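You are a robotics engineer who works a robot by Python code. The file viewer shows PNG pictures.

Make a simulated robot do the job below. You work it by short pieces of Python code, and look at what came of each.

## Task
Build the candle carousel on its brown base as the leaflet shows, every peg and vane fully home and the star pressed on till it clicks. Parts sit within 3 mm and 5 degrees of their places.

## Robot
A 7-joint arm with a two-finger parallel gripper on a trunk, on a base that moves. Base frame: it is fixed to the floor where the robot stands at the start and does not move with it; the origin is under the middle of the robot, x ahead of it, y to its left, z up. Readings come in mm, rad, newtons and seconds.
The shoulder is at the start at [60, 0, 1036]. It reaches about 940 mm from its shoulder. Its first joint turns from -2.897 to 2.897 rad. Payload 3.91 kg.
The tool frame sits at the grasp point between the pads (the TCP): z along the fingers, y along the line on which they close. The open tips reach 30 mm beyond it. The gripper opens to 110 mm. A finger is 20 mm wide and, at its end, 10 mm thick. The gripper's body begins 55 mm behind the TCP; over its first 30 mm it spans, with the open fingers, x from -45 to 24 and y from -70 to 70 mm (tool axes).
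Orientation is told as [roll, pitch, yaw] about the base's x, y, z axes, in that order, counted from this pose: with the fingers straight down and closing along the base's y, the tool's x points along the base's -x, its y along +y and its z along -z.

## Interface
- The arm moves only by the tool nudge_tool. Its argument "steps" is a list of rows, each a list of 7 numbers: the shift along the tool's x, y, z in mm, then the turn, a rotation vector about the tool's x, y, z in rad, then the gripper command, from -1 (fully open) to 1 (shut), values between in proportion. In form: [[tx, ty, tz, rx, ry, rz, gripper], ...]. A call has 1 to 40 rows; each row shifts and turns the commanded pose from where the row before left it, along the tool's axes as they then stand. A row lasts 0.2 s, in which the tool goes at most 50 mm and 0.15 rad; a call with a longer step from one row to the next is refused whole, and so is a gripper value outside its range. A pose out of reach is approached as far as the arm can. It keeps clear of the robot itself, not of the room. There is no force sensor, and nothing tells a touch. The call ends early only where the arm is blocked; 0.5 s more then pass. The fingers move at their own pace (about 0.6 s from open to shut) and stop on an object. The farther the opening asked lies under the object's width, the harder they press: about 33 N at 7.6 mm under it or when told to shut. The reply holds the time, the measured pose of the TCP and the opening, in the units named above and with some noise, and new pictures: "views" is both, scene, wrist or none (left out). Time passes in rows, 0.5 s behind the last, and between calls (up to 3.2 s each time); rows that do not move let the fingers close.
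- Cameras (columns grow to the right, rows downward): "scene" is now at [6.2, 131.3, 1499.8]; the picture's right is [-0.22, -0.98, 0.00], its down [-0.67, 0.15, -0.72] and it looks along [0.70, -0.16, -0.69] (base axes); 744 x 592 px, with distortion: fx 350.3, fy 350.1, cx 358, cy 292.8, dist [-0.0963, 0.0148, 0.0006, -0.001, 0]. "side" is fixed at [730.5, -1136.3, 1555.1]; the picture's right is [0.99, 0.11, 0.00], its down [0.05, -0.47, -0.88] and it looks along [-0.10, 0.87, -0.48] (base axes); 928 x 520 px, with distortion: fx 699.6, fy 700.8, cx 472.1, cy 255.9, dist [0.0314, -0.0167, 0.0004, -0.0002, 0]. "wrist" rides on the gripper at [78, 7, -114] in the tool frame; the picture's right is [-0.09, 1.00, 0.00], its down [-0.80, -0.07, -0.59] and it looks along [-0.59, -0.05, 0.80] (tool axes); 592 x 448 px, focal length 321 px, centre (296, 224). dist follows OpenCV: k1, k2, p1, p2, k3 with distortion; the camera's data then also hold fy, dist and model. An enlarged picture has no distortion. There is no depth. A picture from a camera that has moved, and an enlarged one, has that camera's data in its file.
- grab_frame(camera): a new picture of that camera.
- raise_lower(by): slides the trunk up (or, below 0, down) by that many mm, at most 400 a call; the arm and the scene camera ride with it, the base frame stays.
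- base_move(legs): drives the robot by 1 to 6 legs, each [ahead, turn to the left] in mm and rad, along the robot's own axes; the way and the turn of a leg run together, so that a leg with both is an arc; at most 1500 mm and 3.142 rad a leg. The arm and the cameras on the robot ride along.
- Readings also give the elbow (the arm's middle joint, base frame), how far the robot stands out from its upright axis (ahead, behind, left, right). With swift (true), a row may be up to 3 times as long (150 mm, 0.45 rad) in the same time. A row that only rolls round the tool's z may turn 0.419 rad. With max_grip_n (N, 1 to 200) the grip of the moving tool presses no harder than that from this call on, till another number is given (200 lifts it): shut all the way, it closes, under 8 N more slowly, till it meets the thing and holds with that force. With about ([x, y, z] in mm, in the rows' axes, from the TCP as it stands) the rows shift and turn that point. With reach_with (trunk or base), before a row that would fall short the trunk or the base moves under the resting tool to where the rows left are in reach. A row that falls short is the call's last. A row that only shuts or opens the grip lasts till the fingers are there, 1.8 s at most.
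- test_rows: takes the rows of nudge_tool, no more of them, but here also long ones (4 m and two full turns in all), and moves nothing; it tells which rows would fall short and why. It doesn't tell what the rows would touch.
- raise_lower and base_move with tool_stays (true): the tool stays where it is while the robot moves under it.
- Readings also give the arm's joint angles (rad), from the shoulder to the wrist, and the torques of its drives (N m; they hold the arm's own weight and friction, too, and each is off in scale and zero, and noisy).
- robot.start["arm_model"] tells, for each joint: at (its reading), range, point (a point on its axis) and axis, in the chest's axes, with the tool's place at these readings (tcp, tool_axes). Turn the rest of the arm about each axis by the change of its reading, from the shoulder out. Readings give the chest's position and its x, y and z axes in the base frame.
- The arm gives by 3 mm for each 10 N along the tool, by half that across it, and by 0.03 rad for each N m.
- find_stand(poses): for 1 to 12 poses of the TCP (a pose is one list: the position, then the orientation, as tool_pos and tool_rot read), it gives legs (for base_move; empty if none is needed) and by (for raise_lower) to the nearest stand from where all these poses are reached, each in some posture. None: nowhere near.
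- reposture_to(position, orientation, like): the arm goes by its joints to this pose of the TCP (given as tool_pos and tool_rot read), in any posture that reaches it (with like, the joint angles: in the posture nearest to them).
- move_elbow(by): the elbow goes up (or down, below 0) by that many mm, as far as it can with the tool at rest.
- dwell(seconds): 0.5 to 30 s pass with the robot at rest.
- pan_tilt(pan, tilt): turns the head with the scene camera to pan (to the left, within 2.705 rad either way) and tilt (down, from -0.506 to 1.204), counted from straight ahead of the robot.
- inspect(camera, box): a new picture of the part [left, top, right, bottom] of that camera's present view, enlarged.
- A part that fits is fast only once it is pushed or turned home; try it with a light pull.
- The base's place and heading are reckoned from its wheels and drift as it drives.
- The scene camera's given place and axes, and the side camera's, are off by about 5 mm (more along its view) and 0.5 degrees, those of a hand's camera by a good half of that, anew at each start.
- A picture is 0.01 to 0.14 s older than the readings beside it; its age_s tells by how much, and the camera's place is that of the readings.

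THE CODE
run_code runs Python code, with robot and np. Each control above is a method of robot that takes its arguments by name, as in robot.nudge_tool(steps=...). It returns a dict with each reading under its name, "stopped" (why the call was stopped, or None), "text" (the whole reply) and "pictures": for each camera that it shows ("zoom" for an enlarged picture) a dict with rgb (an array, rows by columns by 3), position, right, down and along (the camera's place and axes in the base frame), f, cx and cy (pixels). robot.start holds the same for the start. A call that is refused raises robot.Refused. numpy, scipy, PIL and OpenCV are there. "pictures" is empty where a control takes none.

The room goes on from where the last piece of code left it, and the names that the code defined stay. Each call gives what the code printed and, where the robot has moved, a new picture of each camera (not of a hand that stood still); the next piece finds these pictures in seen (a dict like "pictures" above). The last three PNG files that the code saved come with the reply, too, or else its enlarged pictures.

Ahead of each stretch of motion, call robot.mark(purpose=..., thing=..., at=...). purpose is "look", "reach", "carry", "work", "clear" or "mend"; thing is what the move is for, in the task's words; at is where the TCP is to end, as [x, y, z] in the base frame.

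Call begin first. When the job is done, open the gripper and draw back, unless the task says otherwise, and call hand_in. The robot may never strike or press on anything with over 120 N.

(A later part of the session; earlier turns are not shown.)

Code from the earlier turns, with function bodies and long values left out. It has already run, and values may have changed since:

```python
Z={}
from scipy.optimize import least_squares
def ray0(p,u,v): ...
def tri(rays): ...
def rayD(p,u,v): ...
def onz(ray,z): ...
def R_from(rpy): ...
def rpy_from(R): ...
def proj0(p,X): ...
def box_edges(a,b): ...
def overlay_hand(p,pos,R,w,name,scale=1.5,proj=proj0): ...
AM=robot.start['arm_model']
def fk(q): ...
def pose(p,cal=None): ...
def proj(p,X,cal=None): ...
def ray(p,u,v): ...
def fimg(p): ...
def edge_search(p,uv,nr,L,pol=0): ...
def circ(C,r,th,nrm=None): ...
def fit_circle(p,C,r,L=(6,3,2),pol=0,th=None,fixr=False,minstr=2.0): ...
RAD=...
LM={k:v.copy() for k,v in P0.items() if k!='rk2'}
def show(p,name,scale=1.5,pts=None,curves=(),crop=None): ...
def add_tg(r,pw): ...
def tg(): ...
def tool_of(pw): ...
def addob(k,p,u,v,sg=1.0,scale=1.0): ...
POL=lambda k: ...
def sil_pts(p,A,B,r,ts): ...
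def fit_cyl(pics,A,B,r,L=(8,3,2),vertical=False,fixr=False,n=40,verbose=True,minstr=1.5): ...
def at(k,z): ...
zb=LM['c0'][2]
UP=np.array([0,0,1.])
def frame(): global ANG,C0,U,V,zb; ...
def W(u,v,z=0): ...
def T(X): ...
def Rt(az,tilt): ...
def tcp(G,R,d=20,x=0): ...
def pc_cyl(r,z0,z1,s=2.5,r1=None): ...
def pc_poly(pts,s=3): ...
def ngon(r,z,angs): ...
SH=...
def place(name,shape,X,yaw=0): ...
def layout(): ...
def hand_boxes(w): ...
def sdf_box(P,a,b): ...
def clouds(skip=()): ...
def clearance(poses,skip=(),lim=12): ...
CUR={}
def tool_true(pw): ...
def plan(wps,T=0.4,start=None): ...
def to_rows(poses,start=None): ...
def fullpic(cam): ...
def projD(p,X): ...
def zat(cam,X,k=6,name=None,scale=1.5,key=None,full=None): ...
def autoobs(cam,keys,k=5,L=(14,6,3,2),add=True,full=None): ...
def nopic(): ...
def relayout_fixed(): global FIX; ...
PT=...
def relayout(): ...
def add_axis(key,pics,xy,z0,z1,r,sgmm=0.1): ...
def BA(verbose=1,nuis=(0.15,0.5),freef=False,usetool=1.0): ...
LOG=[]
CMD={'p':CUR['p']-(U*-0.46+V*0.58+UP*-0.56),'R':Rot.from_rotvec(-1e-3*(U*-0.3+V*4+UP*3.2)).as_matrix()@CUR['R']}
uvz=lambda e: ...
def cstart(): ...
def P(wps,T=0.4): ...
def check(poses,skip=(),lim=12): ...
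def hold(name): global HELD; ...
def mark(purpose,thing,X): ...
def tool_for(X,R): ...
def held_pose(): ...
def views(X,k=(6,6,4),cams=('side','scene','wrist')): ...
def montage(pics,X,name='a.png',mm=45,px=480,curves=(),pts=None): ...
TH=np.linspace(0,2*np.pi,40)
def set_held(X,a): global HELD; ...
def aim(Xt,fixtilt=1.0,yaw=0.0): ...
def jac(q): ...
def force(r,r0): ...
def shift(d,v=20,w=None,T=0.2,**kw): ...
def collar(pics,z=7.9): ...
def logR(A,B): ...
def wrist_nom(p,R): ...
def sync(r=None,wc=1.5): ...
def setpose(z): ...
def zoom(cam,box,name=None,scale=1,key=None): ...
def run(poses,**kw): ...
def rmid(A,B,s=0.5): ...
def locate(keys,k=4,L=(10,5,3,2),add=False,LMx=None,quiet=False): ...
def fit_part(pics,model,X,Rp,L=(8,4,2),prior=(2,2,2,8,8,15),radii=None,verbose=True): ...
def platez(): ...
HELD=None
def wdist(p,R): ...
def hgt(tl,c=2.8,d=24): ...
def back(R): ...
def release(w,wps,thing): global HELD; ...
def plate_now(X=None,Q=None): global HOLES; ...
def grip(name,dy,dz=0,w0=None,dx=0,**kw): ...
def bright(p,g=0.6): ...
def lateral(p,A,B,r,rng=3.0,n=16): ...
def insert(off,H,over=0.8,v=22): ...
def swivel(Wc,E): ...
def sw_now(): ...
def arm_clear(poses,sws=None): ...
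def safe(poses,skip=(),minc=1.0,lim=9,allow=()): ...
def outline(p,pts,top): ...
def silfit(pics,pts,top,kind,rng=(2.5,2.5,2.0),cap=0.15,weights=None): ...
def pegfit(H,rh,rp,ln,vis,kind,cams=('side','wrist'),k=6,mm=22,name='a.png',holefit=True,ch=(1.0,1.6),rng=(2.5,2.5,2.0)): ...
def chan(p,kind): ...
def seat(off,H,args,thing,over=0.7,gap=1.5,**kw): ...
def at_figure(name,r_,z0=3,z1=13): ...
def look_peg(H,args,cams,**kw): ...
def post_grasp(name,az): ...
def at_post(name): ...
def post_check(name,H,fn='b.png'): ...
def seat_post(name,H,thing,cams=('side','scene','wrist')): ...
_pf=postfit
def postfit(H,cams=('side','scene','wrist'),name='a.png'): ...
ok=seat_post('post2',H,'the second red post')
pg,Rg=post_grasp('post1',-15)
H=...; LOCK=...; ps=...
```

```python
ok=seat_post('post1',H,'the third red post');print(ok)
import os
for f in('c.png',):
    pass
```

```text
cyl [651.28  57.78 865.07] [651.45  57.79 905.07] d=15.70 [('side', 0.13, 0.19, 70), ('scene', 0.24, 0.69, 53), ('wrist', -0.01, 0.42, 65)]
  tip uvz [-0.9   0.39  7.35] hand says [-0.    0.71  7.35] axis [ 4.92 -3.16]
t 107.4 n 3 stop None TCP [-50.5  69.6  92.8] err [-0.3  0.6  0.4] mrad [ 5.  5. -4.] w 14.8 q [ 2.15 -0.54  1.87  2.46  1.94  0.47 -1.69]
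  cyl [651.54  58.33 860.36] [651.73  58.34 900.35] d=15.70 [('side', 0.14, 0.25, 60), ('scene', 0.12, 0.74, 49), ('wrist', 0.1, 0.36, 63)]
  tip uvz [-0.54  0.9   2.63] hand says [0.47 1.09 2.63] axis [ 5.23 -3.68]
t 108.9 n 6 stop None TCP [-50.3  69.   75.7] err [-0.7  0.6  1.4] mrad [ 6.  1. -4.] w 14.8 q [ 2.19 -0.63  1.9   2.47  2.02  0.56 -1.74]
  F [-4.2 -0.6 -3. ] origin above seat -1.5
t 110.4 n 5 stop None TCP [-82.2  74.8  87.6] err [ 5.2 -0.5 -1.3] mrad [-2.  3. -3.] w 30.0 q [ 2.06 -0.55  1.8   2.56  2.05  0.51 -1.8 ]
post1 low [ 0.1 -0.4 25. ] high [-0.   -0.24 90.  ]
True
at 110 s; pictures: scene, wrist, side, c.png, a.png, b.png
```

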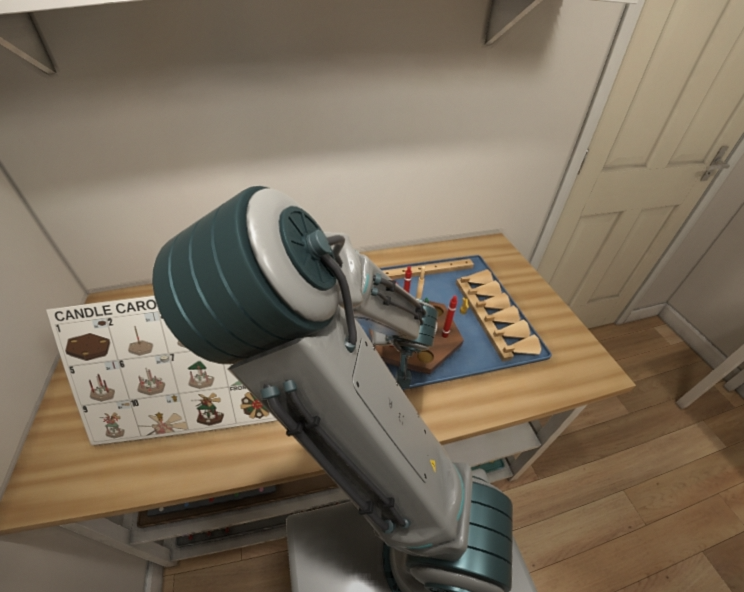

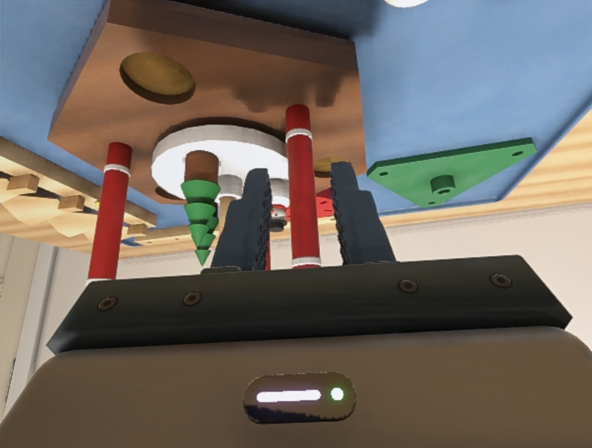

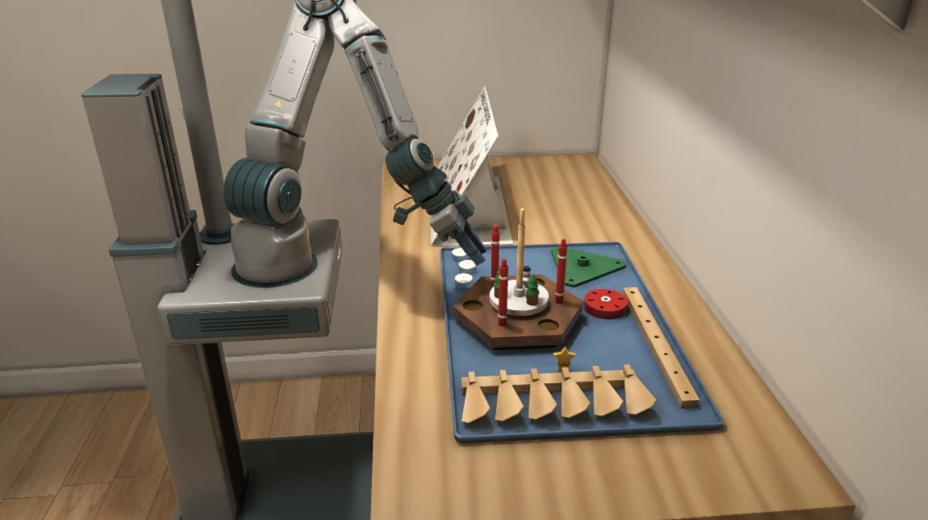

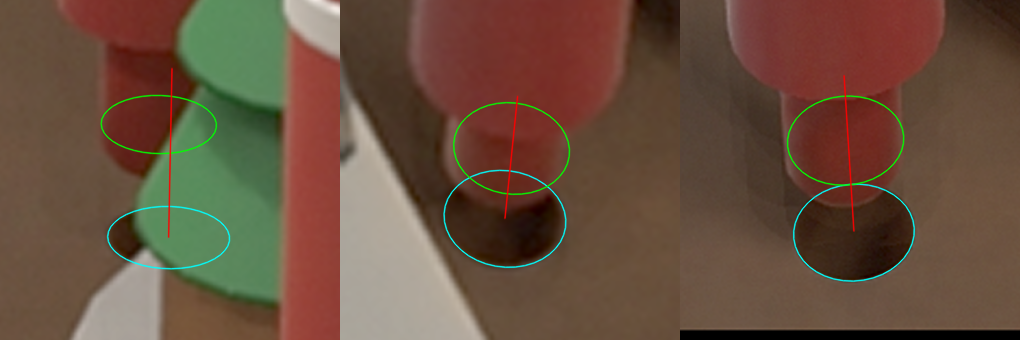

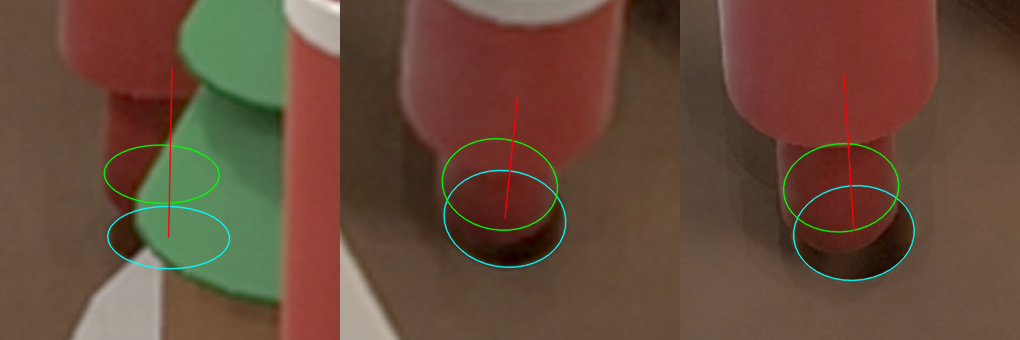

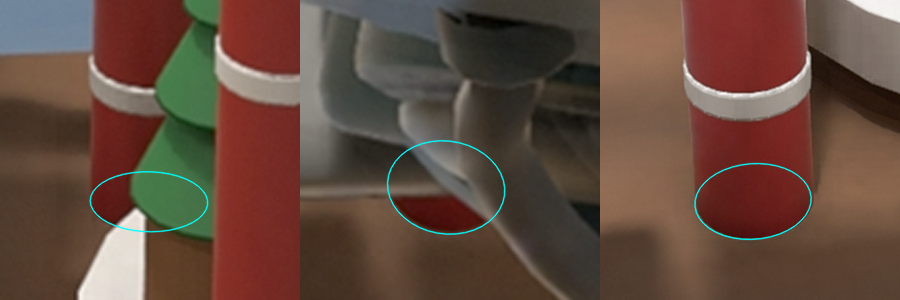

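```python
RAD.update(c0=4.67,hA=4.67,hB=4.67,hC=4.67,w1=19.5,w2=19.5,w3=19.5,hub=9.1,rf=6.68,rfA=4.97,rfB=4.97,rfC=4.97)
CAND={}
for n,(u,v) in dict(cand1=(-96,256),cand2=(-87,198),cand3=(-95.5,139)).items():
    fs=[(p,fit_circle(p,W(u,v,-20),19,L=(10,5,2),pol=-1)) for p in(Z['s_cand'],Z['s1_cand'],Z['d_cand'])]
    X,e=tri([ray(p,*f['uv']) for p,f in fs]);CAND[n]=X;print(n,T(X),np.round(e,2),[(round(f['r'],2),round(f['inl'],2)) for p,f in fs])
    PT[n]=('candle',tuple(T(X)[:2])+(-36,),0)
SH['candle']=pc_cyl(19.1,0,16);relayout()
for p in(Z['d_base'],Z['s1_base']):
    o=pose(p)[0]-LM['w3'];a0=np.arctan2(o[1],o[0])+np.pi
    print('well floor',[ (z,np.round(uvz(fit_circle(p,LM['w3']-UP*z,19.5,L=(4,2),pol=-1,th=np.linspace(a0-0.8,a0+0.8,30),fixr=True)['C']-LM['w3']),2)) for z in(6,7,8)])
CH=np.array(CUR['r']['chest axes']).T;CP=np.array([158.4,16.3,1036.0])
def fkw(q): p,R,_=fk(q);return CH@p+CP,CH@R
LIM=np.array(AM['range'])
def ik(p,R,q0,wq=None):
    def res(q):
        a,B=fkw(q);return np.r_[a-p,logR(B,R)*0.3,(q-q0)*(wq if wq is not None else 0.3)]
    so=least_squares(res,np.clip(q0,LIM[:,0]+.01,LIM[:,1]-.01),bounds=(LIM[:,0],LIM[:,1]));return so.x
qn=np.array(CUR['r']['joint angles']);print(T(fkw(qn)[0]))
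pt=W(-95.5,139,75);Rtg=Rt(-70,0)
qt=ik(pt,Rtg,np.array([-0.05,0.15,0,2.2,0,0.8,1.2]));print(qt,T(fkw(qt)[0]))
def jpath(a,b,w,n=24): return [fkw(a+(b-a)*s)+(w,) for s in np.linspace(0,1,n)]
jp=jpath(qn,qt,40);print(np.array([T(p) for p,R,w in jp[::3]]).round(0).tolist());print(clearance(jp,lim=40))
for p1,R1 in[(W(-100,150,150),Rt(-25,20)),(W(-110,120,170),Rt(-20,25))]:
    q1=ik(p1,R1,qn);jp=jpath(q1,qt,40);print(q1,np.array([T(p) for p,R,w in jp[::3]]).round(0).tolist());print(clearance(jp,lim=60))
```

```text
cand1 [-95.85 254.88 -19.62] [0.04 0.05 0.03] [(np.float64(18.49), np.float64(0.92)), (np.float64(18.55), np.float64(1.0)), (np.float64(18.41), np.float64(0.83))]
cand2 [-83.85 196.99 -19.67] [0.06 0.07 0.02] [(np.float64(18.49), np.float64(0.92)), (np.float64(18.55), np.float64(1.0)), (np.float64(18.39), np.float64(0.82))]
cand3 [-95.83 139.09 -19.69] [0.1  0.1  0.01] [(np.float64(18.51), np.float64(0.96)), (np.float64(18.55), np.float64(1.0)), (np.float64(18.38), np.float64(0.81))]
well floor [(6, array([-0.26, -2.1 , -6.  ])), (7, array([-0.14, -0.51, -7.  ])), (8, array([-0.01,  1.08, -8.  ]))]
well floor [(6, array([-1.34,  0.86, -6.  ])), (7, array([-0.66,  0.47, -7.  ])), (8, array([ 0.02,  0.09, -8.  ]))]
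[-81.17  75.77  86.42]
[-0.06  0.3  -0.02  2.24  0.01  0.6   1.27] [-95.5 139.   75. ]
[[-81.0, 76.0, 86.0], [-70.0, 119.0, 139.0], [-72.0, 151.0, 177.0], [-80.0, 168.0, 196.0], [-88.0, 173.0, 194.0], [-92.0, 172.0, 173.0], [-96.0, 165.0, 138.0], [-97.0, 151.0, 99.0]]
{'post1/tip': (6.1, 2), 'post1/fing': (20.0, 2), 'post1/box': (36.9, 23)}
[ 1.19  0.18  1.46  2.36  2.4  -0.61 -1.86] [[-100.0, 150.0, 150.0], [-53.0, 150.0, 157.0], [-20.0, 162.0, 161.0], [-4.0, 182.0, 157.0], [-5.0, 201.0, 144.0], [-21.0, 209.0, 123.0], [-48.0, 200.0, 99.0], [-78.0, 170.0, 80.0]]
{'post1/tip': (41.9, 3), 'post1/fing': (49.8, 4), 'post1/box': (36.9, 23), 'base/tip': (55.3, 23), 'post1/body': (55.1, 23)}
[ 1.94  0.16  2.12  2.43  2.39 -0.52 -2.02] [[-110.0, 120.0, 170.0], [-66.0, 124.0, 181.0], [-33.0, 140.0, 185.0], [-17.0, 163.0, 178.0], [-16.0, 185.0, 159.0], [-31.0, 198.0, 132.0], [-55.0, 194.0, 102.0], [-81.0, 168.0, 80.0]]
{'post1/tip': (31.6, 3), 'post1/fing': (50.7, 5), 'post1/box': (36.9, 23), 'base/tip': (55.3, 23), 'post1/body': (55.1, 23)}
at 110 s; pictures: none, as the robot has not moved
```

```python
pt=W(-95.8,139.1,62);Rtg=Rt(-70,0);qt=ik(pt,Rtg,qt)
pg=W(-95.8,139.1,-19.7-7+30)
mark('reach','the first candle (step 6)',pg)
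ps=P([(W(-92,128,112),Rt(-16,26),46,170)])
if safe(ps,lim=25,minc=5):
    r=run(ps);qn=np.array(r['joint angles']);jp=jpath(qn,qt,46);print(np.array([T(p) for p,R,w in jp[::3]]).round(0).tolist());c=clearance(jp,lim=45);print(c)
    if min([v[0] for v in c.values()]+[99])>25:
        r=robot.reposture_to(position=list(map(float,pt)),orientation=list(map(float,rpy_from(Rtg))),like=list(map(float,qt)))
        CMD['p'],CMD['R']=pt,Rtg;sync(r);print(r['time'],r['stopped'],r['joint angles'],uvz(CUR['pm']-pt),uvz(logR(CUR['Rm'],Rtg)),r['chest position'])
```

```text
clear {'post1/tip': (19.8, 0)} arm (151.1, 0, 61) sw 31 | every row is in reach
t 111.9 n 4 stop None TCP [-85.8 127.1 109.8] err [ 6.2 -0.9 -2.2] mrad [ 2.  4. -1.] w 45.7 q [ 1.8  -0.48  1.71  2.45  1.17  0.37 -0.73]
[[-85.0, 127.0, 109.0], [-79.0, 148.0, 154.0], [-79.0, 159.0, 183.0], [-81.0, 164.0, 194.0], [-82.0, 163.0, 186.0], [-83.0, 161.0, 161.0], [-86.0, 156.0, 126.0], [-92.0, 148.0, 86.0]]
{'post1/tip': (32.2, 0), 'post1/fing': (40.9, 0), 'post1/box': (34.8, 23)}
116.2 None [-0.047, 0.325, -0.009, 2.251, 0.014, 0.567, 1.257] [-0.55 -0.39  0.12] [ 4.8  -0.25  4.12] [157.2, 16.6, 1036.8]
at 116 s; pictures: scene, wrist, side
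```

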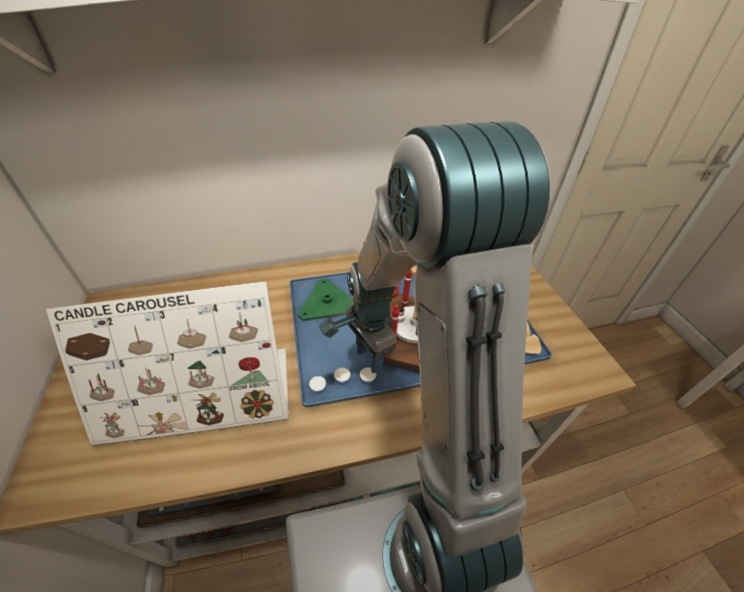

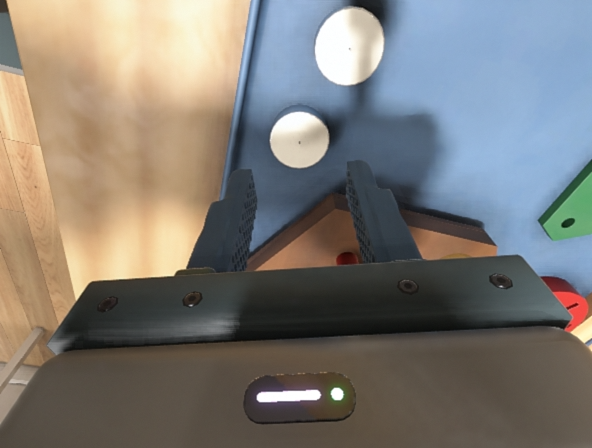

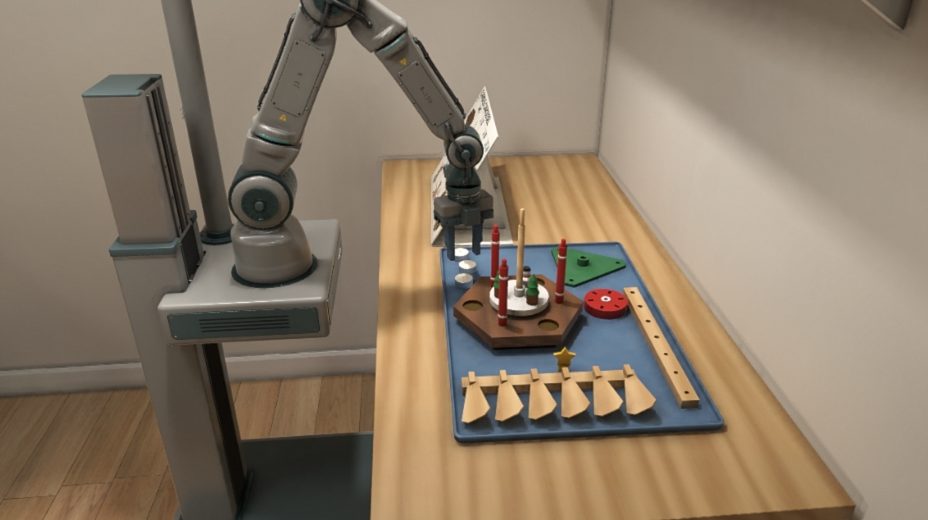

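```python
def candle_in_hand(X,verbose=True):
    p=zat('wrist',X,3.2);f=fit_circle(p,X,18.5,L=(14,6,3,2),pol=-1,fixr=True)
    t=(f['C']-CUR['p'])@CUR['R']
    if verbose: print('  candle top in tool',t,'inl',round(f['inl'],2),'off',uvz(f['C']-X))
    return f['C'],t,p
def grip_candle(name):
    C,t,p=candle_in_hand(CAND[name])
    if np.hypot(t[0],t[1])>3: print('OFF');return False
    p1=CMD['p']+CMD['R']@[t[0]*0.7,t[1],0]
    r=run([(p1,CMD['R'],42),(p1,CMD['R'],32.5)])
    C,t,p=candle_in_hand(CAND[name]);place(name,'candle',C-UP*16.3);hold(name);return 35<r['gripper_width']<39
C,t,p=candle_in_hand(CAND['cand3'])
pg=CAND['cand3']+UP*23;ps=P([(pg+UP*12,None,46,120),(pg,None,46,60)],T=0.3)
if safe(ps):
    r=run(ps)
    if grip_candle('cand3'):
        p0=CMD['p'];Rc=CMD['R'];H=LM['w2']-UP*7.7;Rd=Rt(-92,0);hov=tool_for(H+UP*11.5,Rd)
        ps=P([(p0+UP*58+U*8,None,None,130),(hov+V*42-U*32+UP*16,Rd,None,200),(hov+UP*10+V*3,Rd,None,120),(hov,Rd,None,45)])
        print(clearance([(tool_for(H,Rd),Rd,43)],lim=15))
        if safe(ps,allow=('tray/held',),lim=15):
            mark('carry','the first candle into the far left well',tool_for(H,Rd));r=run(ps)
            X,_=held_pose();pics=views(X+UP*8,k=(6,6,2.6));montage(pics,X+UP*5,mm=70,px=400,curves=[circ(LM['w2'],19.5,TH),(circ(X+UP*16.3,18.5,TH),(255,0,0))])
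```

```text
candle top in tool [ 0.53 -0.47 81.76] inl 0.78 off [-0.88  0.47  0.  ]
clear {'cand3/tip': (3.9, 3), 'tray/tip': (8.9, 4)} arm (59.4, 4, -31) sw -1 | every row is in reach
t 117.3 n 5 stop None TCP [-96.5 139.1   9.8] err [-0.7  0.   6.5] mrad [  6. -10.   4.] w 45.3 q [-0.04  0.46 -0.01  2.27  0.02  0.41  1.25]
  candle top in tool [-1.4   1.84 29.5 ] inl 0.1 off [ 1.79 -0.49  0.  ]
t 117.8 n 2 stop None TCP [-92.8 140.4   9.6] err [0.9 1.6 6.3] mrad [  4. -16.   4.] w 32.3 q [-0.05  0.46 -0.01  2.27  0.02  0.4   1.25]
  candle top in tool [ 1.62 -4.29 29.2 ] inl 0.11 off [-1.14  1.46  0.  ]
at 118 s; pictures: scene, wrist, side, 744_zoom.png, 749_zoom.png, 753_zoom.png
```

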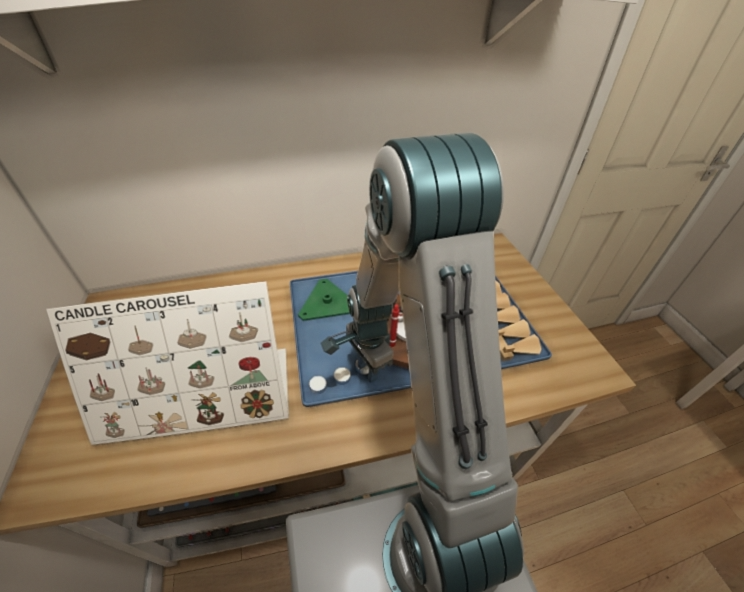

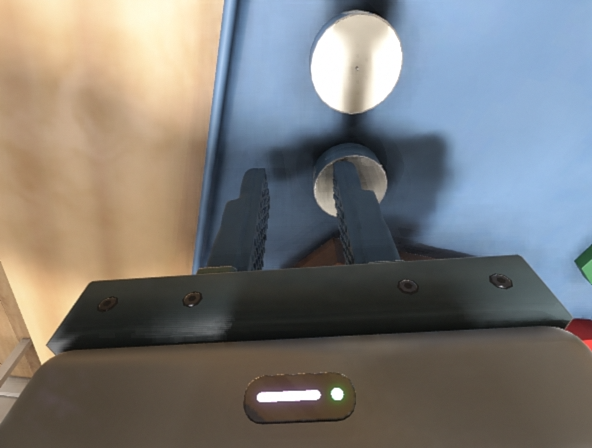

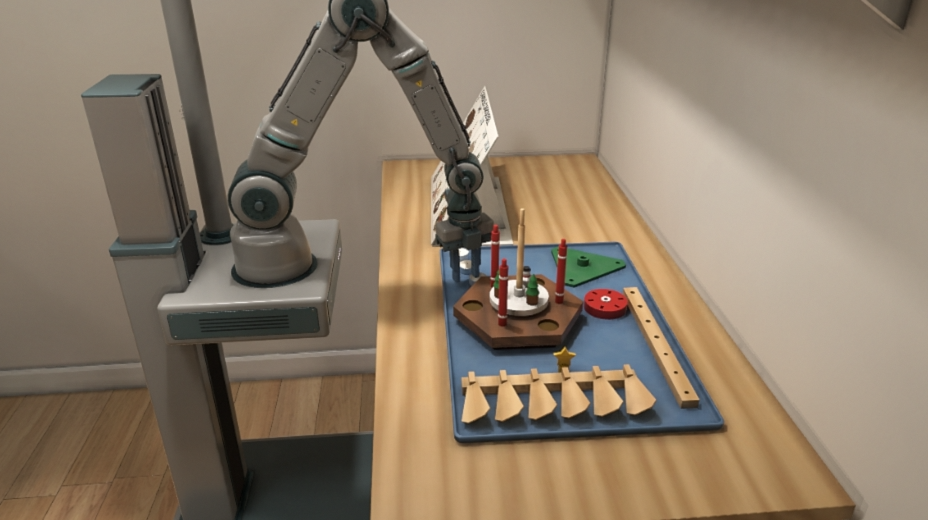

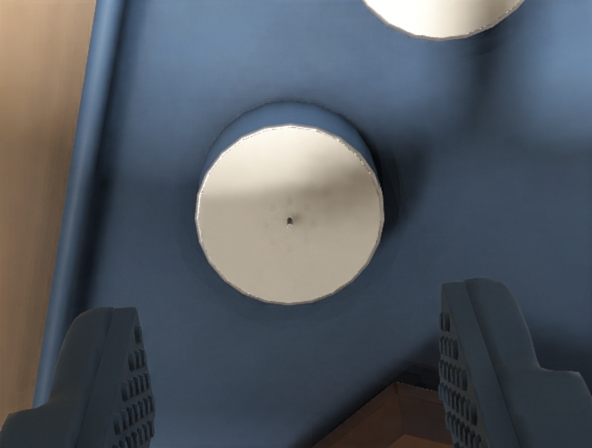

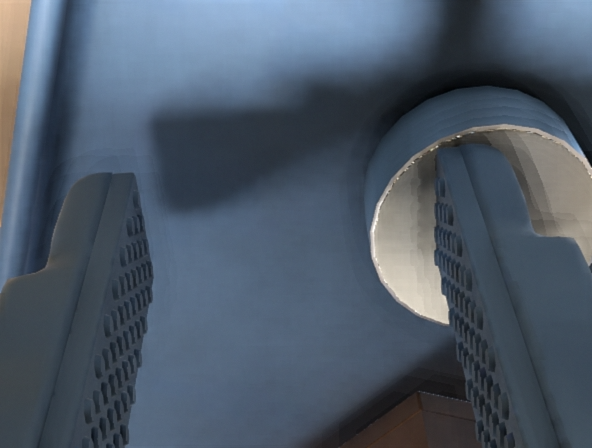

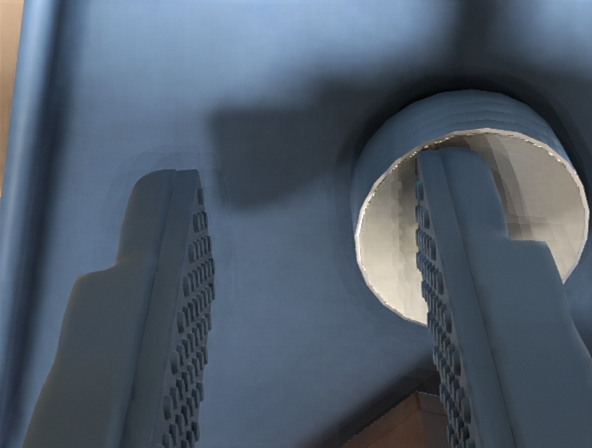

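```python
for L in LOG[-2:]:
    print(np.array(L['rows']).round(3).tolist());print({k:v for k,v in L['r'].items() if k not in('text','pictures')})
print(seen['scene']['position'])
Xc=CAND['cand3']+U*25
pics=views(Xc,k=(6,6,2));montage([bright(p,0.75) for p in pics],Xc,mm=130,px=480,curves=[circ(CAND[k],18.5,TH) for k in CAND]+[circ(LM['w3'],19.5,TH)],pts={k:LM[k] for k in('k4','k5','k6')})
```

```text
[[0.0, -0.004, 6.681, 0.0, 0.0, -0.0, 0.164], [0.001, -0.011, 18.582, 0.0, 0.0, 0.0, 0.164], [0.001, -0.01, 19.102, 0.0, 0.0, 0.0, 0.164], [0.0, -0.003, 11.338, 0.0, 0.0, 0.0, 0.164], [0.0, 0.0, 2.992, 0.0, 0.0, 0.0, 0.164]]
{'stopped': None, 'time': 117.3, 'tool_pos': [583.1, 117.0, 852.6], 'tool_rot': [0.012, 0.002, -1.033], 'gripper_width': 45.3, 'joint angles': [-0.045, 0.456, -0.009, 2.274, 0.023, 0.405, 1.246], 'joint torques': [-0.07, -11.96, 0.58, -2.97, 0.06, -0.39, -0.03], 'elbow': [413.1, 75.5, 1361.5], "joints allow a turn about the tool's z of": [2.793, -5.411], 'trunk travel left (down, up)': [-481.0, 129.0], 'robot x, y, heading': [158.0, 16.6, 0.198], 'stands out': [497.0, 254.0, 258.0, 258.0], 'chest position': [157.5, 16.6, 1036.5], 'chest axes': [[0.9807, 0.1955, 0.0012], [-0.1955, 0.9807, -0.0001], [-0.0012, -0.0002, 1.0]], 'head pan, tilt': [-0.222, 0.764]}
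[[-0.979, 1.835, 0.0, 0.0, 0.0, 0.0, 0.236], [0.0, 0.0, 0.0, 0.0, 0.0, 0.0, 0.409]]
{'stopped': None, 'time': 117.8, 'tool_pos': [586.7, 118.9, 852.0], 'tool_rot': [0.016, -0.002, -1.034], 'gripper_width': 32.3, 'joint angles': [-0.051, 0.456, -0.01, 2.269, 0.023, 0.4, 1.251], 'joint torques': [0.14, -10.81, -0.19, -0.69, -0.1, 0.19, -0.05], 'elbow': [413.2, 78.1, 1359.0], "joints allow a turn about the tool's z of": [2.793, -5.411], 'trunk travel left (down, up)': [-481.0, 129.0], 'robot x, y, heading': [158.1, 16.6, 0.198], 'stands out': [500.0, 254.0, 258.0, 258.0], 'chest position': [157.9, 16.7, 1036.1], 'chest axes': [[0.9807, 0.1957, 0.0008], [-0.1957, 0.9807, -0.0001], [-0.0008, 0.0, 1.0]], 'head pan, tilt': [-0.222, 0.764]}
[ 137.2  146.2 1499.7]
at 118 s; pictures: a.png
```

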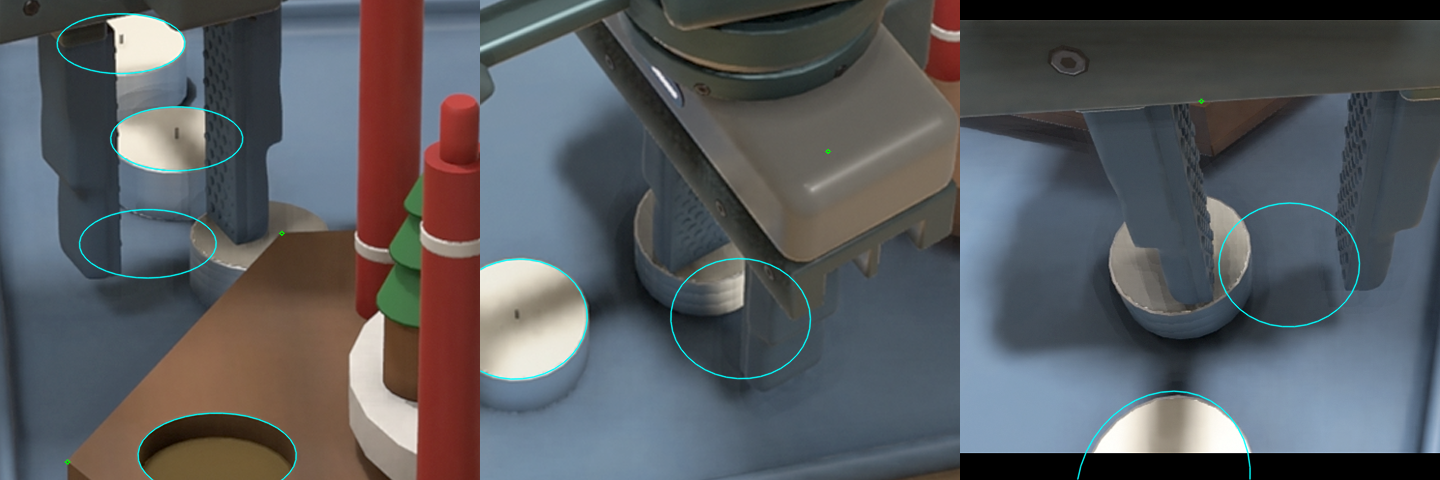

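```python
HELD=None
mark('mend','the first candle: lift off its top and centre over it',W(-67,150,20))
r=run(P([(CMD['p']+UP*16,None,None,40),(CMD['p']+UP*22+CMD['R'][:,1]*27,None,50,90)],T=0.3))
X0=CUR['p']*[1,1,0]+UP*CAND['cand3'][2]
pics=[zat('side',X0),zat('scene',X0),zat('wrist',X0,2.6)]
f=fit_circle(pics[2],X0,18.5,L=(30,14,6,3),pol=-1,fixr=True);print(T(f['C']),f['inl'],(f['C']-CUR['p'])@CUR['R'])
montage([bright(p,0.75) for p in pics],X0,mm=80,px=400,curves=[circ(f['C'],18.5,TH)])
```

```text
t 119.1 n 5 stop None TCP [-70.5 149.1  26.3] err [-2.1  1.1  1. ] mrad [-1.  2.  4.] w 49.8 q [-0.08  0.46 -0.02  2.18  0.02  0.51  1.27]
[-68.27 142.93 -19.69] 0.5833333333333334 [-6.55  0.03 46.02]
at 119 s; pictures: scene, wrist, side, a.png
```

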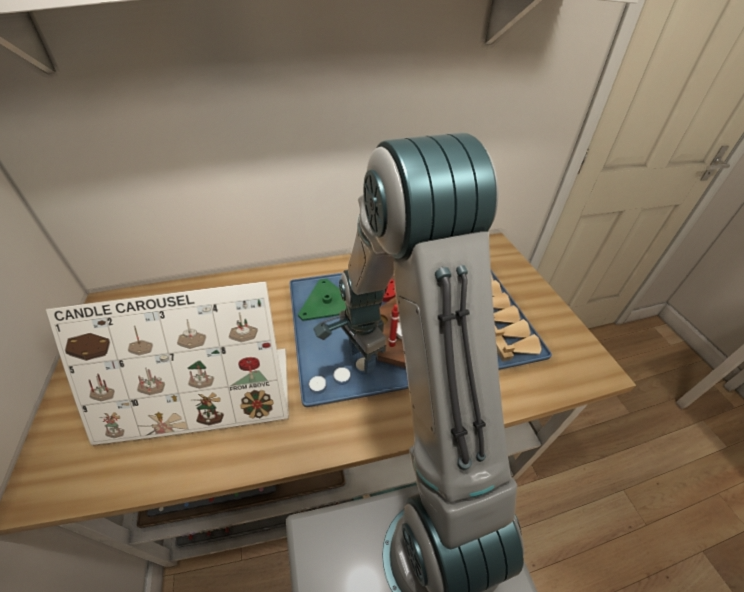

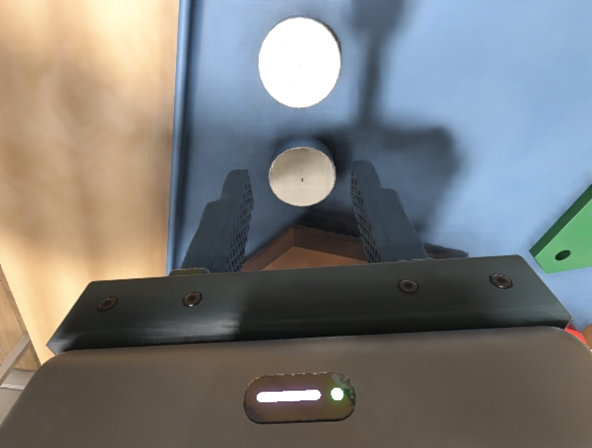

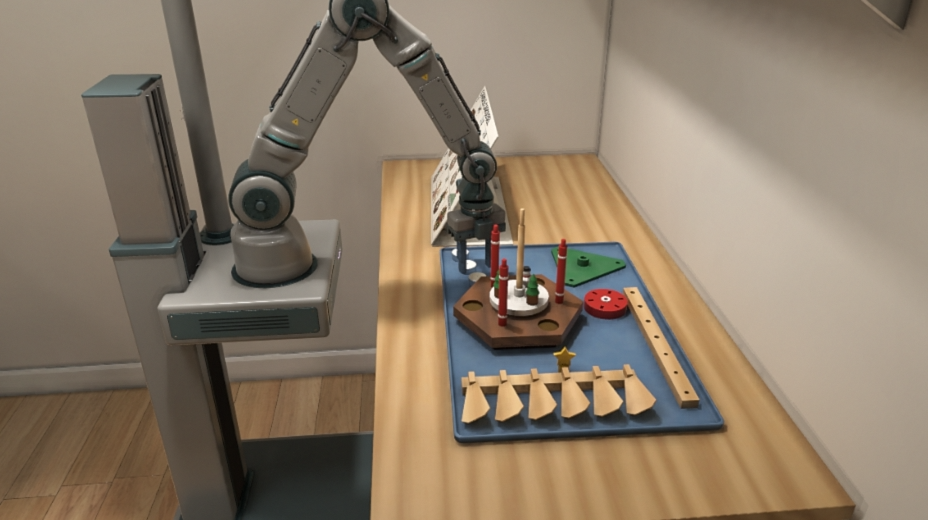

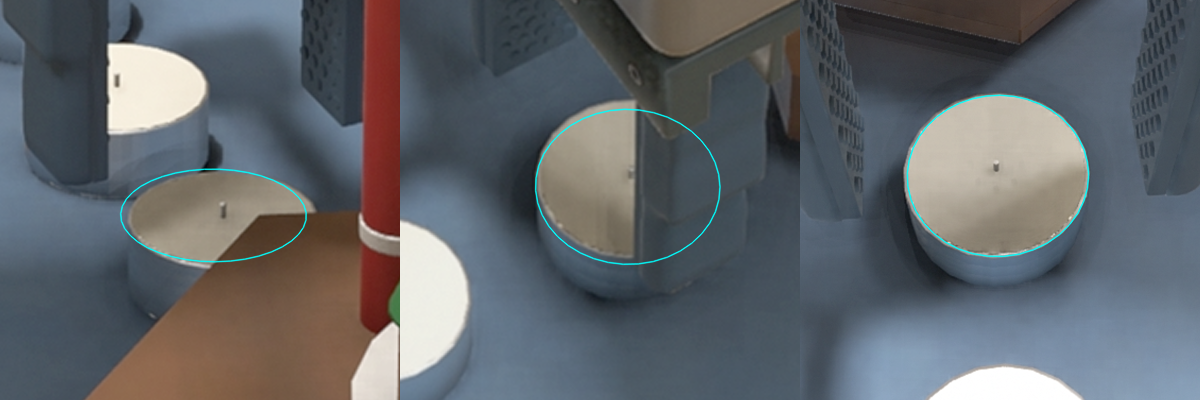

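```python
CAND['cand3']=f['C']+U*1.0;PT['cand3']=('candle',tuple(T(CAND['cand3'])[:2])+(-36,),0);relayout()
def candle_in_hand(X,verbose=True):
    p=zat('wrist',X,3.0);f=fit_circle(p,X,18.6,L=(24,12,5,3),pol=-1,fixr=True)
    t=(f['C']-CUR['p'])@CUR['R'];good=f['inl']>0.4 or f['mad']<1.3
    if verbose: print('  candle top in tool',t,'inl',round(f['inl'],2),'mad',round(f['mad'],2),'off',uvz(f['C']-X))
    return f['C'],t,good
def descend_candle(name):
    C,t,good=candle_in_hand(CAND[name])
    if not good or np.hypot(t[0],t[1])>8: print('OFF');return False
    d=CMD['R']@[t[0],t[1],0];z=CAND[name][2]+23
    if t[2]>40:
        run(P([(CMD['p']+d-UP*(CMD['p'][2]-z-11),None,None,40)],T=0.2));C,t,good=candle_in_hand(CAND[name]);d=CMD['R']@[t[0],t[1],0]*0.7
        if not good or np.hypot(t[0],t[1])>3: print('OFF');return False
    run(P([(CMD['p']+d-UP*(CMD['p'][2]-z),None,None,30)],T=0.2))
    C,t,good=candle_in_hand(CAND[name])
    if not good or np.hypot(t[0],t[1])>3 or LOG[-1]['e'][2]>2.5: print('OFF');return False
    p1=CMD['p']+CMD['R']@[t[0]*0.5,t[1],0]
    r=run([(p1,CMD['R'],43),(p1,CMD['R'],32.5)])
    C,t,good=candle_in_hand(CAND[name]);place(name,'candle',C-UP*16.3);hold(name);return 35<r['gripper_width']<39 and good
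mark('reach','the first candle (step 6)',CAND['cand3']+UP*23)
ok=descend_candle('cand3');print(ok)
X0=CAND['cand3'];montage([bright(p,0.75) for p in views(X0,k=(6,2.6),cams=('side','wrist'))],X0,mm=80,px=360)
```

```text
candle top in tool [-6.54  0.14 46.02] inl 0.68 mad 0.48 off [-0.9   0.05  0.  ]
t 120.2 n 3 stop None TCP [-66.6 141.8  14.2] err [-1.  -0.2 -0.2] mrad [2. 1. 2.] w 49.8 q [-0.06  0.49 -0.02  2.17  0.02  0.48  1.25]
  candle top in tool [ 1.13  0.07 33.89] inl 0.54 mad 0.65 off [0.35 0.05 0.  ]
t 121.0 n 3 stop None TCP [-66.6 142.8   3.6] err [-0.6  0.2  0.6] mrad [0. 0. 3.] w 49.8 q [-0.07  0.51 -0.02  2.17  0.02  0.46  1.25]
  candle top in tool [ 0.96 -1.14 23.32] inl 0.56 mad 0.58 off [-0.69  0.37  0.  ]
t 121.7 n 2 stop None TCP [-67.4 142.9   3.8] err [0.1 0.3 1. ] mrad [-0.  1.  2.] w 36.4 q [-0.07  0.51 -0.02  2.18  0.02  0.46  1.26]
  candle top in tool [ 0.24 -0.31 23.51] inl 0.46 mad 0.82 off [-0.55  0.11  0.  ]
True
at 122 s; pictures: scene, wrist, side, a.png
```

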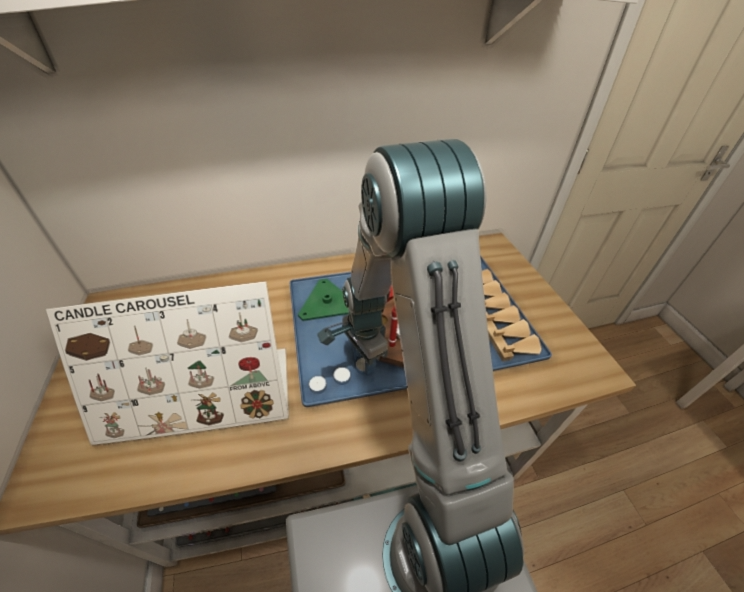

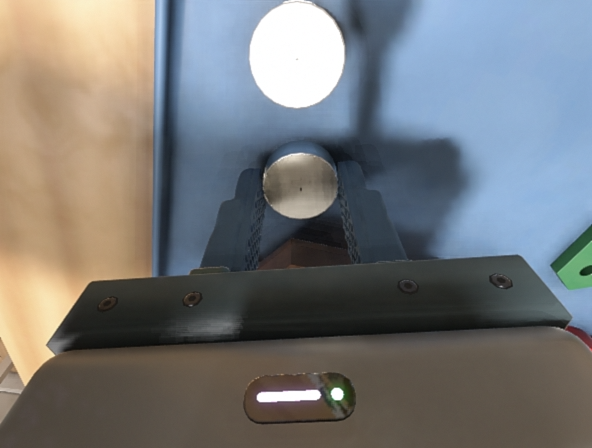

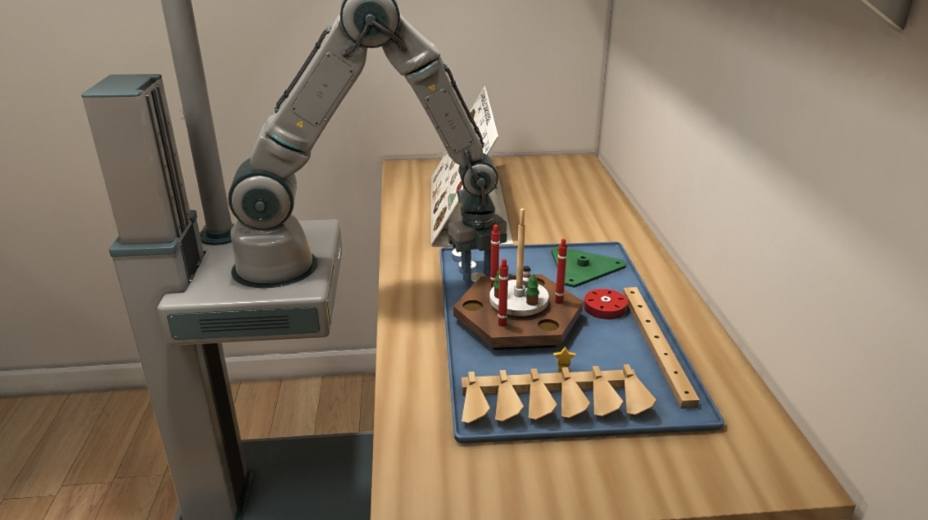

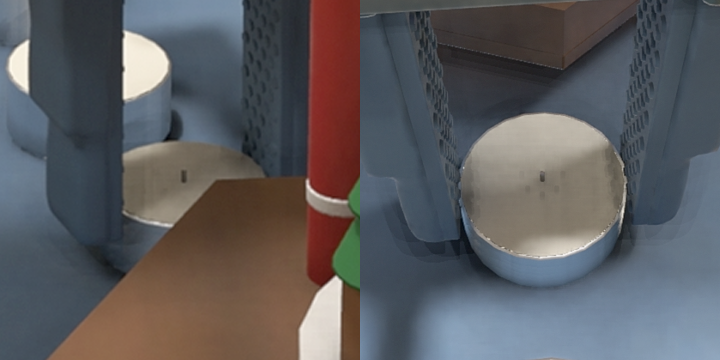

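```python
HELD[1][1]=0
p0=CMD['p'];Rc=CMD['R'];H=LM['w2']-UP*7.7;Rd=Rt(-92,0);hov=tool_for(H+UP*12,Rd)
ps=P([(p0+UP*56+U*8+V*6,None,None,110),(hov+V*62-U*14+UP*18,Rd,None,160),(hov+UP*13+V*3,Rd,None,100),(hov,Rd,None,35)])
print(clearance([(tool_for(H,Rd),Rd,43)],lim=15))
def wellfit(Wl,cams=('side','scene','wrist')):
    X,Rp=held_pose();top=X+UP*16.3;pics=views(X+UP*6,k=[6 if c!='wrist' else 2.6 for c in cams],cams=cams);pics=[p for p in pics if p is not None];pw=pics[-1]
    o=pose(pw)[0]-Wl;a0=np.arctan2(o[1],o[0])
    fw=fit_circle(bright(pw),Wl,19.5,L=(10,5,3),th=np.linspace(a0-1.15,a0+1.15,50),fixr=True,minstr=0.7)
    fc=fit_circle(pw,top,18.6,L=(16,8,3),pol=-1,fixr=True)
    off=(fc['C']-fw['C'])*[1,1,0];print('  wrist: well',uvz(fw['C']-Wl),round(fw['inl'],2),'candle',uvz(fc['C']-top),round(fc['mad'],2),'offset',uvz(off),'bottom z %.1f'%(X[2]-zb))
    montage([bright(p,0.7) for p in pics],Wl+UP*8,mm=62,px=360,curves=[circ(Wl,19.5,TH),(circ(fc['C'],18.6,TH),(255,0,0)),(circ(fc['C']-UP*16.3,18.7,TH),(0,255,0))])
    return off
if safe(ps,allow=('tray/held',),lim=22):
    mark('carry','the first candle into the far left well',tool_for(H,Rd));r=run(ps)
    LOCK=['w1','w3','rfA','rfB','rfC','hub'];locate(LOCK);off=wellfit(LM['w2'])
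```

```text
{'base/tip': (2.1, 0), 'base/held': (0.3, 0), 'plate/tip': (12.7, 0), 'plate/fing': (13.5, 0), 'plate/held': (13.4, 0)}
clear {'base/held': (4.3, 12), 'cand2/held': (17.6, 1), 'tray/tip': (14.1, 0), 'tray/held': (4.3, 0), 'post1/box': (21.9, 4), 'post1/body': (15.6, 8), 'plate/tip': (13.6, 12), 'plate/held': (13.4, 12), 'base/tip': (14.1, 12), 'snow/fing': (18.8, 12), 'snow/held': (18.7, 12), 'snow/tip': (20.8, 12)} arm (42.0, 12, -30) sw 0 | every row is in reach
t 124.6 n 13 stop None TCP [43.9 76.3 44.9] err [-0.   0.8  1.6] mrad [ 0. -2. -1.] w 36.4 q [-0.01  0.62 -0.14  1.77  0.12  0.75  1.43]
locate ['rfB', 'hub'] shift [ 1.06 -0.56  0.68] [-0.7 -0.7  1. ] maxres 0.9 err vs cmd [ 1.04 -0.15  1.51]
  wrist: well [0.12 0.08 0.  ] 0.92 candle [-0.46 -0.13  0.  ] 0.46 offset [ 0.56 -0.37  0.  ] bottom z 5.8
at 125 s; pictures: scene, wrist, side, a.png
```

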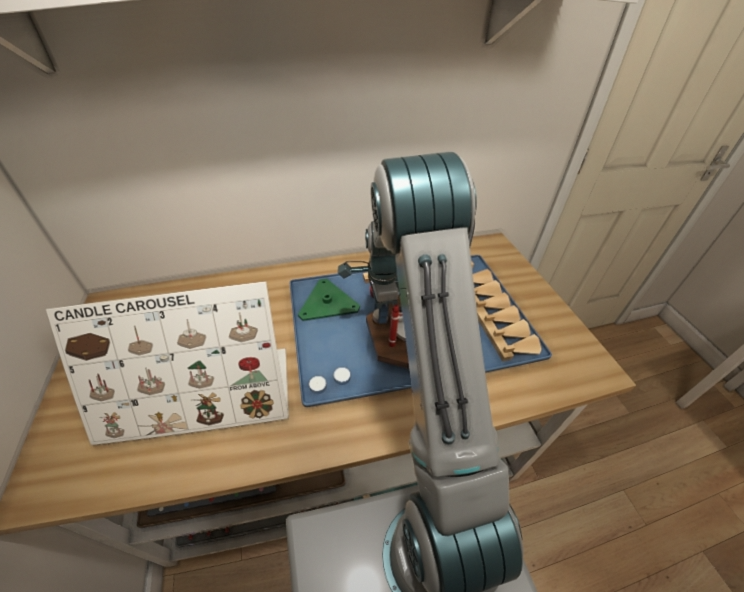

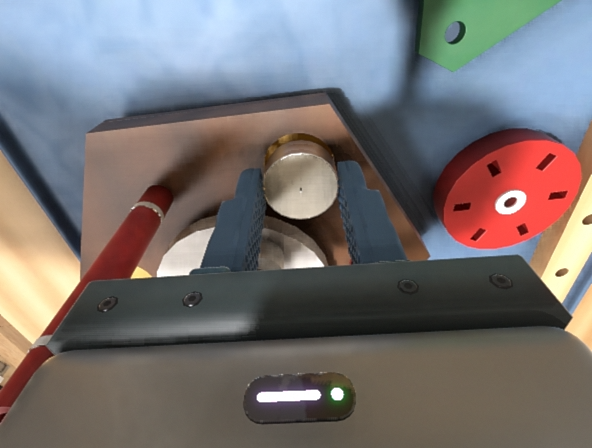

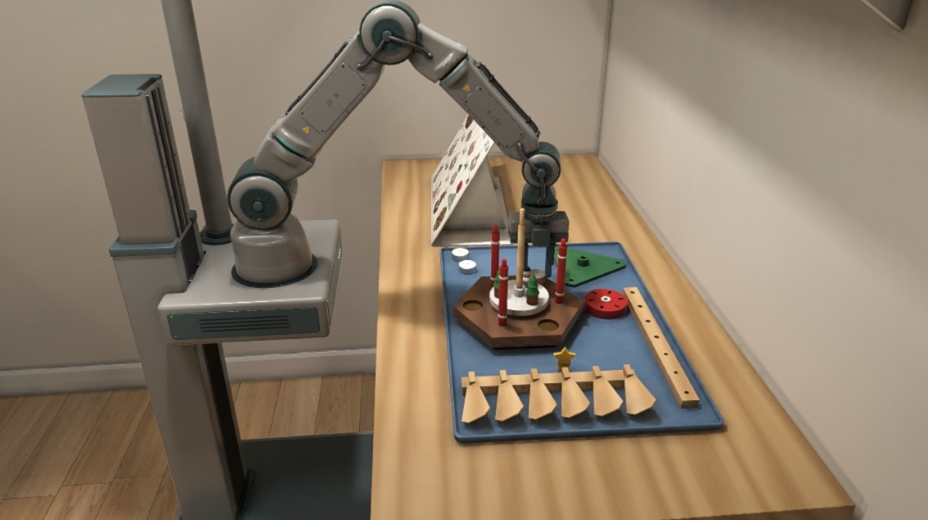

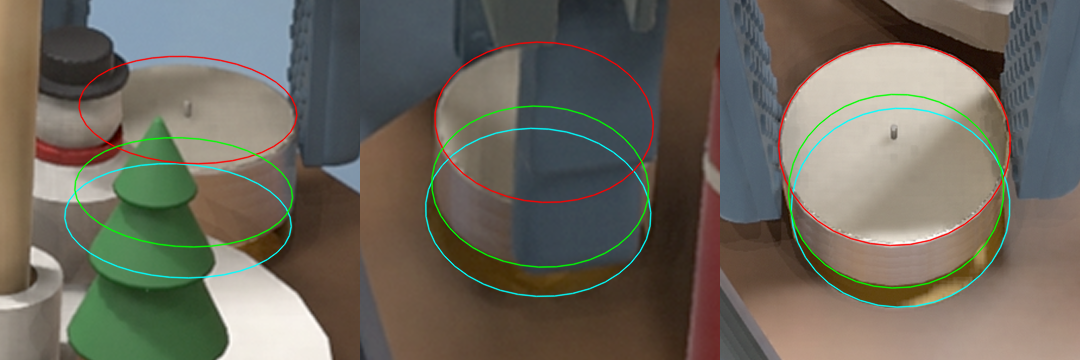

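```python
def fit_multi(pics,C,r,Lmm=(2.5,1.2,0.6),pol=-1,minstr=1.2,prior=(2,2,1.5),fixr=True,th=None):
    C0_=np.array(C,float);C=C0_.copy();th=np.linspace(0,2*np.pi,90,endpoint=False) if th is None else th
    for L in Lmm:
        D=[]
        for p in pics:
            sc=p['f']/np.linalg.norm(C-pose(p)[0]);uv=proj(p,circ(C,r,th));t=proj(p,circ(C,r,th+1e-3))-uv
            nr=np.c_[t[:,1],-t[:,0]];nr/=np.linalg.norm(nr,axis=1)[:,None];nr*=np.sign(((uv-proj(p,C))*nr).sum(1))[:,None]
            off,st=edge_search(p,uv,nr,max(2,L*sc),pol);D.append((p,uv+nr*off[:,None],nr,st>minstr,sc))
        def res(x,parts=False):
            o=[((proj(p,circ(x[:3],x[3],th))-E)*nr).sum(1)[ok]/sc/0.15 for p,E,nr,ok,sc in D]
            return o if parts else np.r_[np.concatenate(o),(x[:3]-C0_)/prior*3,(x[3]-r)*(1e3 if fixr else 1)]
        so=least_squares(res,np.r_[C,r],loss='cauchy');C=so.x[:3]
    return C,so.x[3],[int((abs(e)<1.5).sum()) for e in res(so.x,True)]
def wellfit(Wl,cams=('side','scene','wrist'),name='a.png'):
    X,Rp=held_pose();top=X+UP*16.3;pics=views(X+UP*6,k=[6 if c!='wrist' else 2.6 for c in cams],cams=cams);pics=[p for p in pics if p is not None];pw=pics[-1]
    o=pose(pw)[0]-Wl;a0=np.arctan2(o[1],o[0])
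    fw=fit_circle(bright(pw),Wl,19.5,L=(10,5,3),th=np.linspace(a0-1.15,a0+1.15,50),fixr=True,minstr=0.7)
    if fw and fw['inl']>0.6: d=fw['uv']-proj(pw,Wl)[0];pw['cx']+=d[0];pw['cy']+=d[1]
    C,_,n=fit_multi([bright(p) for p in pics],top,18.6);off=C-Wl;CUR['top']=C
    print('  well shift',uvz(fw['C']-Wl),round(fw['inl'],2),'| candle top',uvz(off),'hand says',uvz(top-Wl),n)
    montage([bright(p,0.7) for p in pics],Wl+UP*8,name,mm=62,px=340,curves=[circ(Wl,19.5,TH),(circ(C,18.6,TH),(255,0,0))])
    return off*[1,1,0]
def seat_candle(name,Wl,thing,cams=('side','scene','wrist')):
    off=wellfit(Wl,cams,'c.png')
    if np.linalg.norm(off)>3: return False
    run(P([(CMD['p']-off*0.9-UP*(CUR['top'][2]-zb-16.3-1.6),None,None,14)],T=0.2));locate(LOCK,quiet=True);off=wellfit(Wl,cams)
    if np.linalg.norm(off)>1.2: print('NOT INSERTED');return False
    dz=CUR['top'][2]-zb-8.5;r0=CUR['r']
    r=run(P([(CMD['p']-off*0.8-UP*0.6,None,None,6),(CMD['p']-off*0.8-UP*(dz+0.5),None,None,20)],T=0.2));print('  F',force(r,r0))
    locate(LOCK,quiet=True);wellfit(Wl,cams,'b.png');return CUR['top'][2]-zb<9.8
ok=seat_candle('cand3',LM['w2'],'the first candle');print(ok)
```

```text
well shift [0.12 0.07 0.  ] 0.92 | candle top [ 0.32 -0.71 21.22] hand says [ 1.14 -0.16 22.11] [23, 15, 45]
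t 125.3 n 3 stop None TCP [43.1 76.8 41.4] err [-1.   0.5  1.2] mrad [-0. -2.  0.] w 36.4 q [-0.01  0.63 -0.14  1.78  0.12  0.74  1.43]
  well shift [0.15 0.06 0.  ] 0.9 | candle top [-0.59 -0.21 18.01] hand says [ 0.21  0.2  18.76] [24, 28, 45]
t 126.3 n 4 stop None TCP [43.7 76.5 33.2] err [-0.4 -0.2  2.4] mrad [-0. -4.  0.] w 36.4 q [-0.01  0.65 -0.13  1.78  0.12  0.72  1.43]
  F [ 2.4 -0.5 -9.4]
  well shift [0.18 0.12 0.  ] 0.9 | candle top [ 0.16 -0.02  9.24] hand says [ 1.24  0.43 10.1 ] [28, 21, 45]
True
at 126 s; pictures: scene, wrist, side, c.png, a.png, b.png
```

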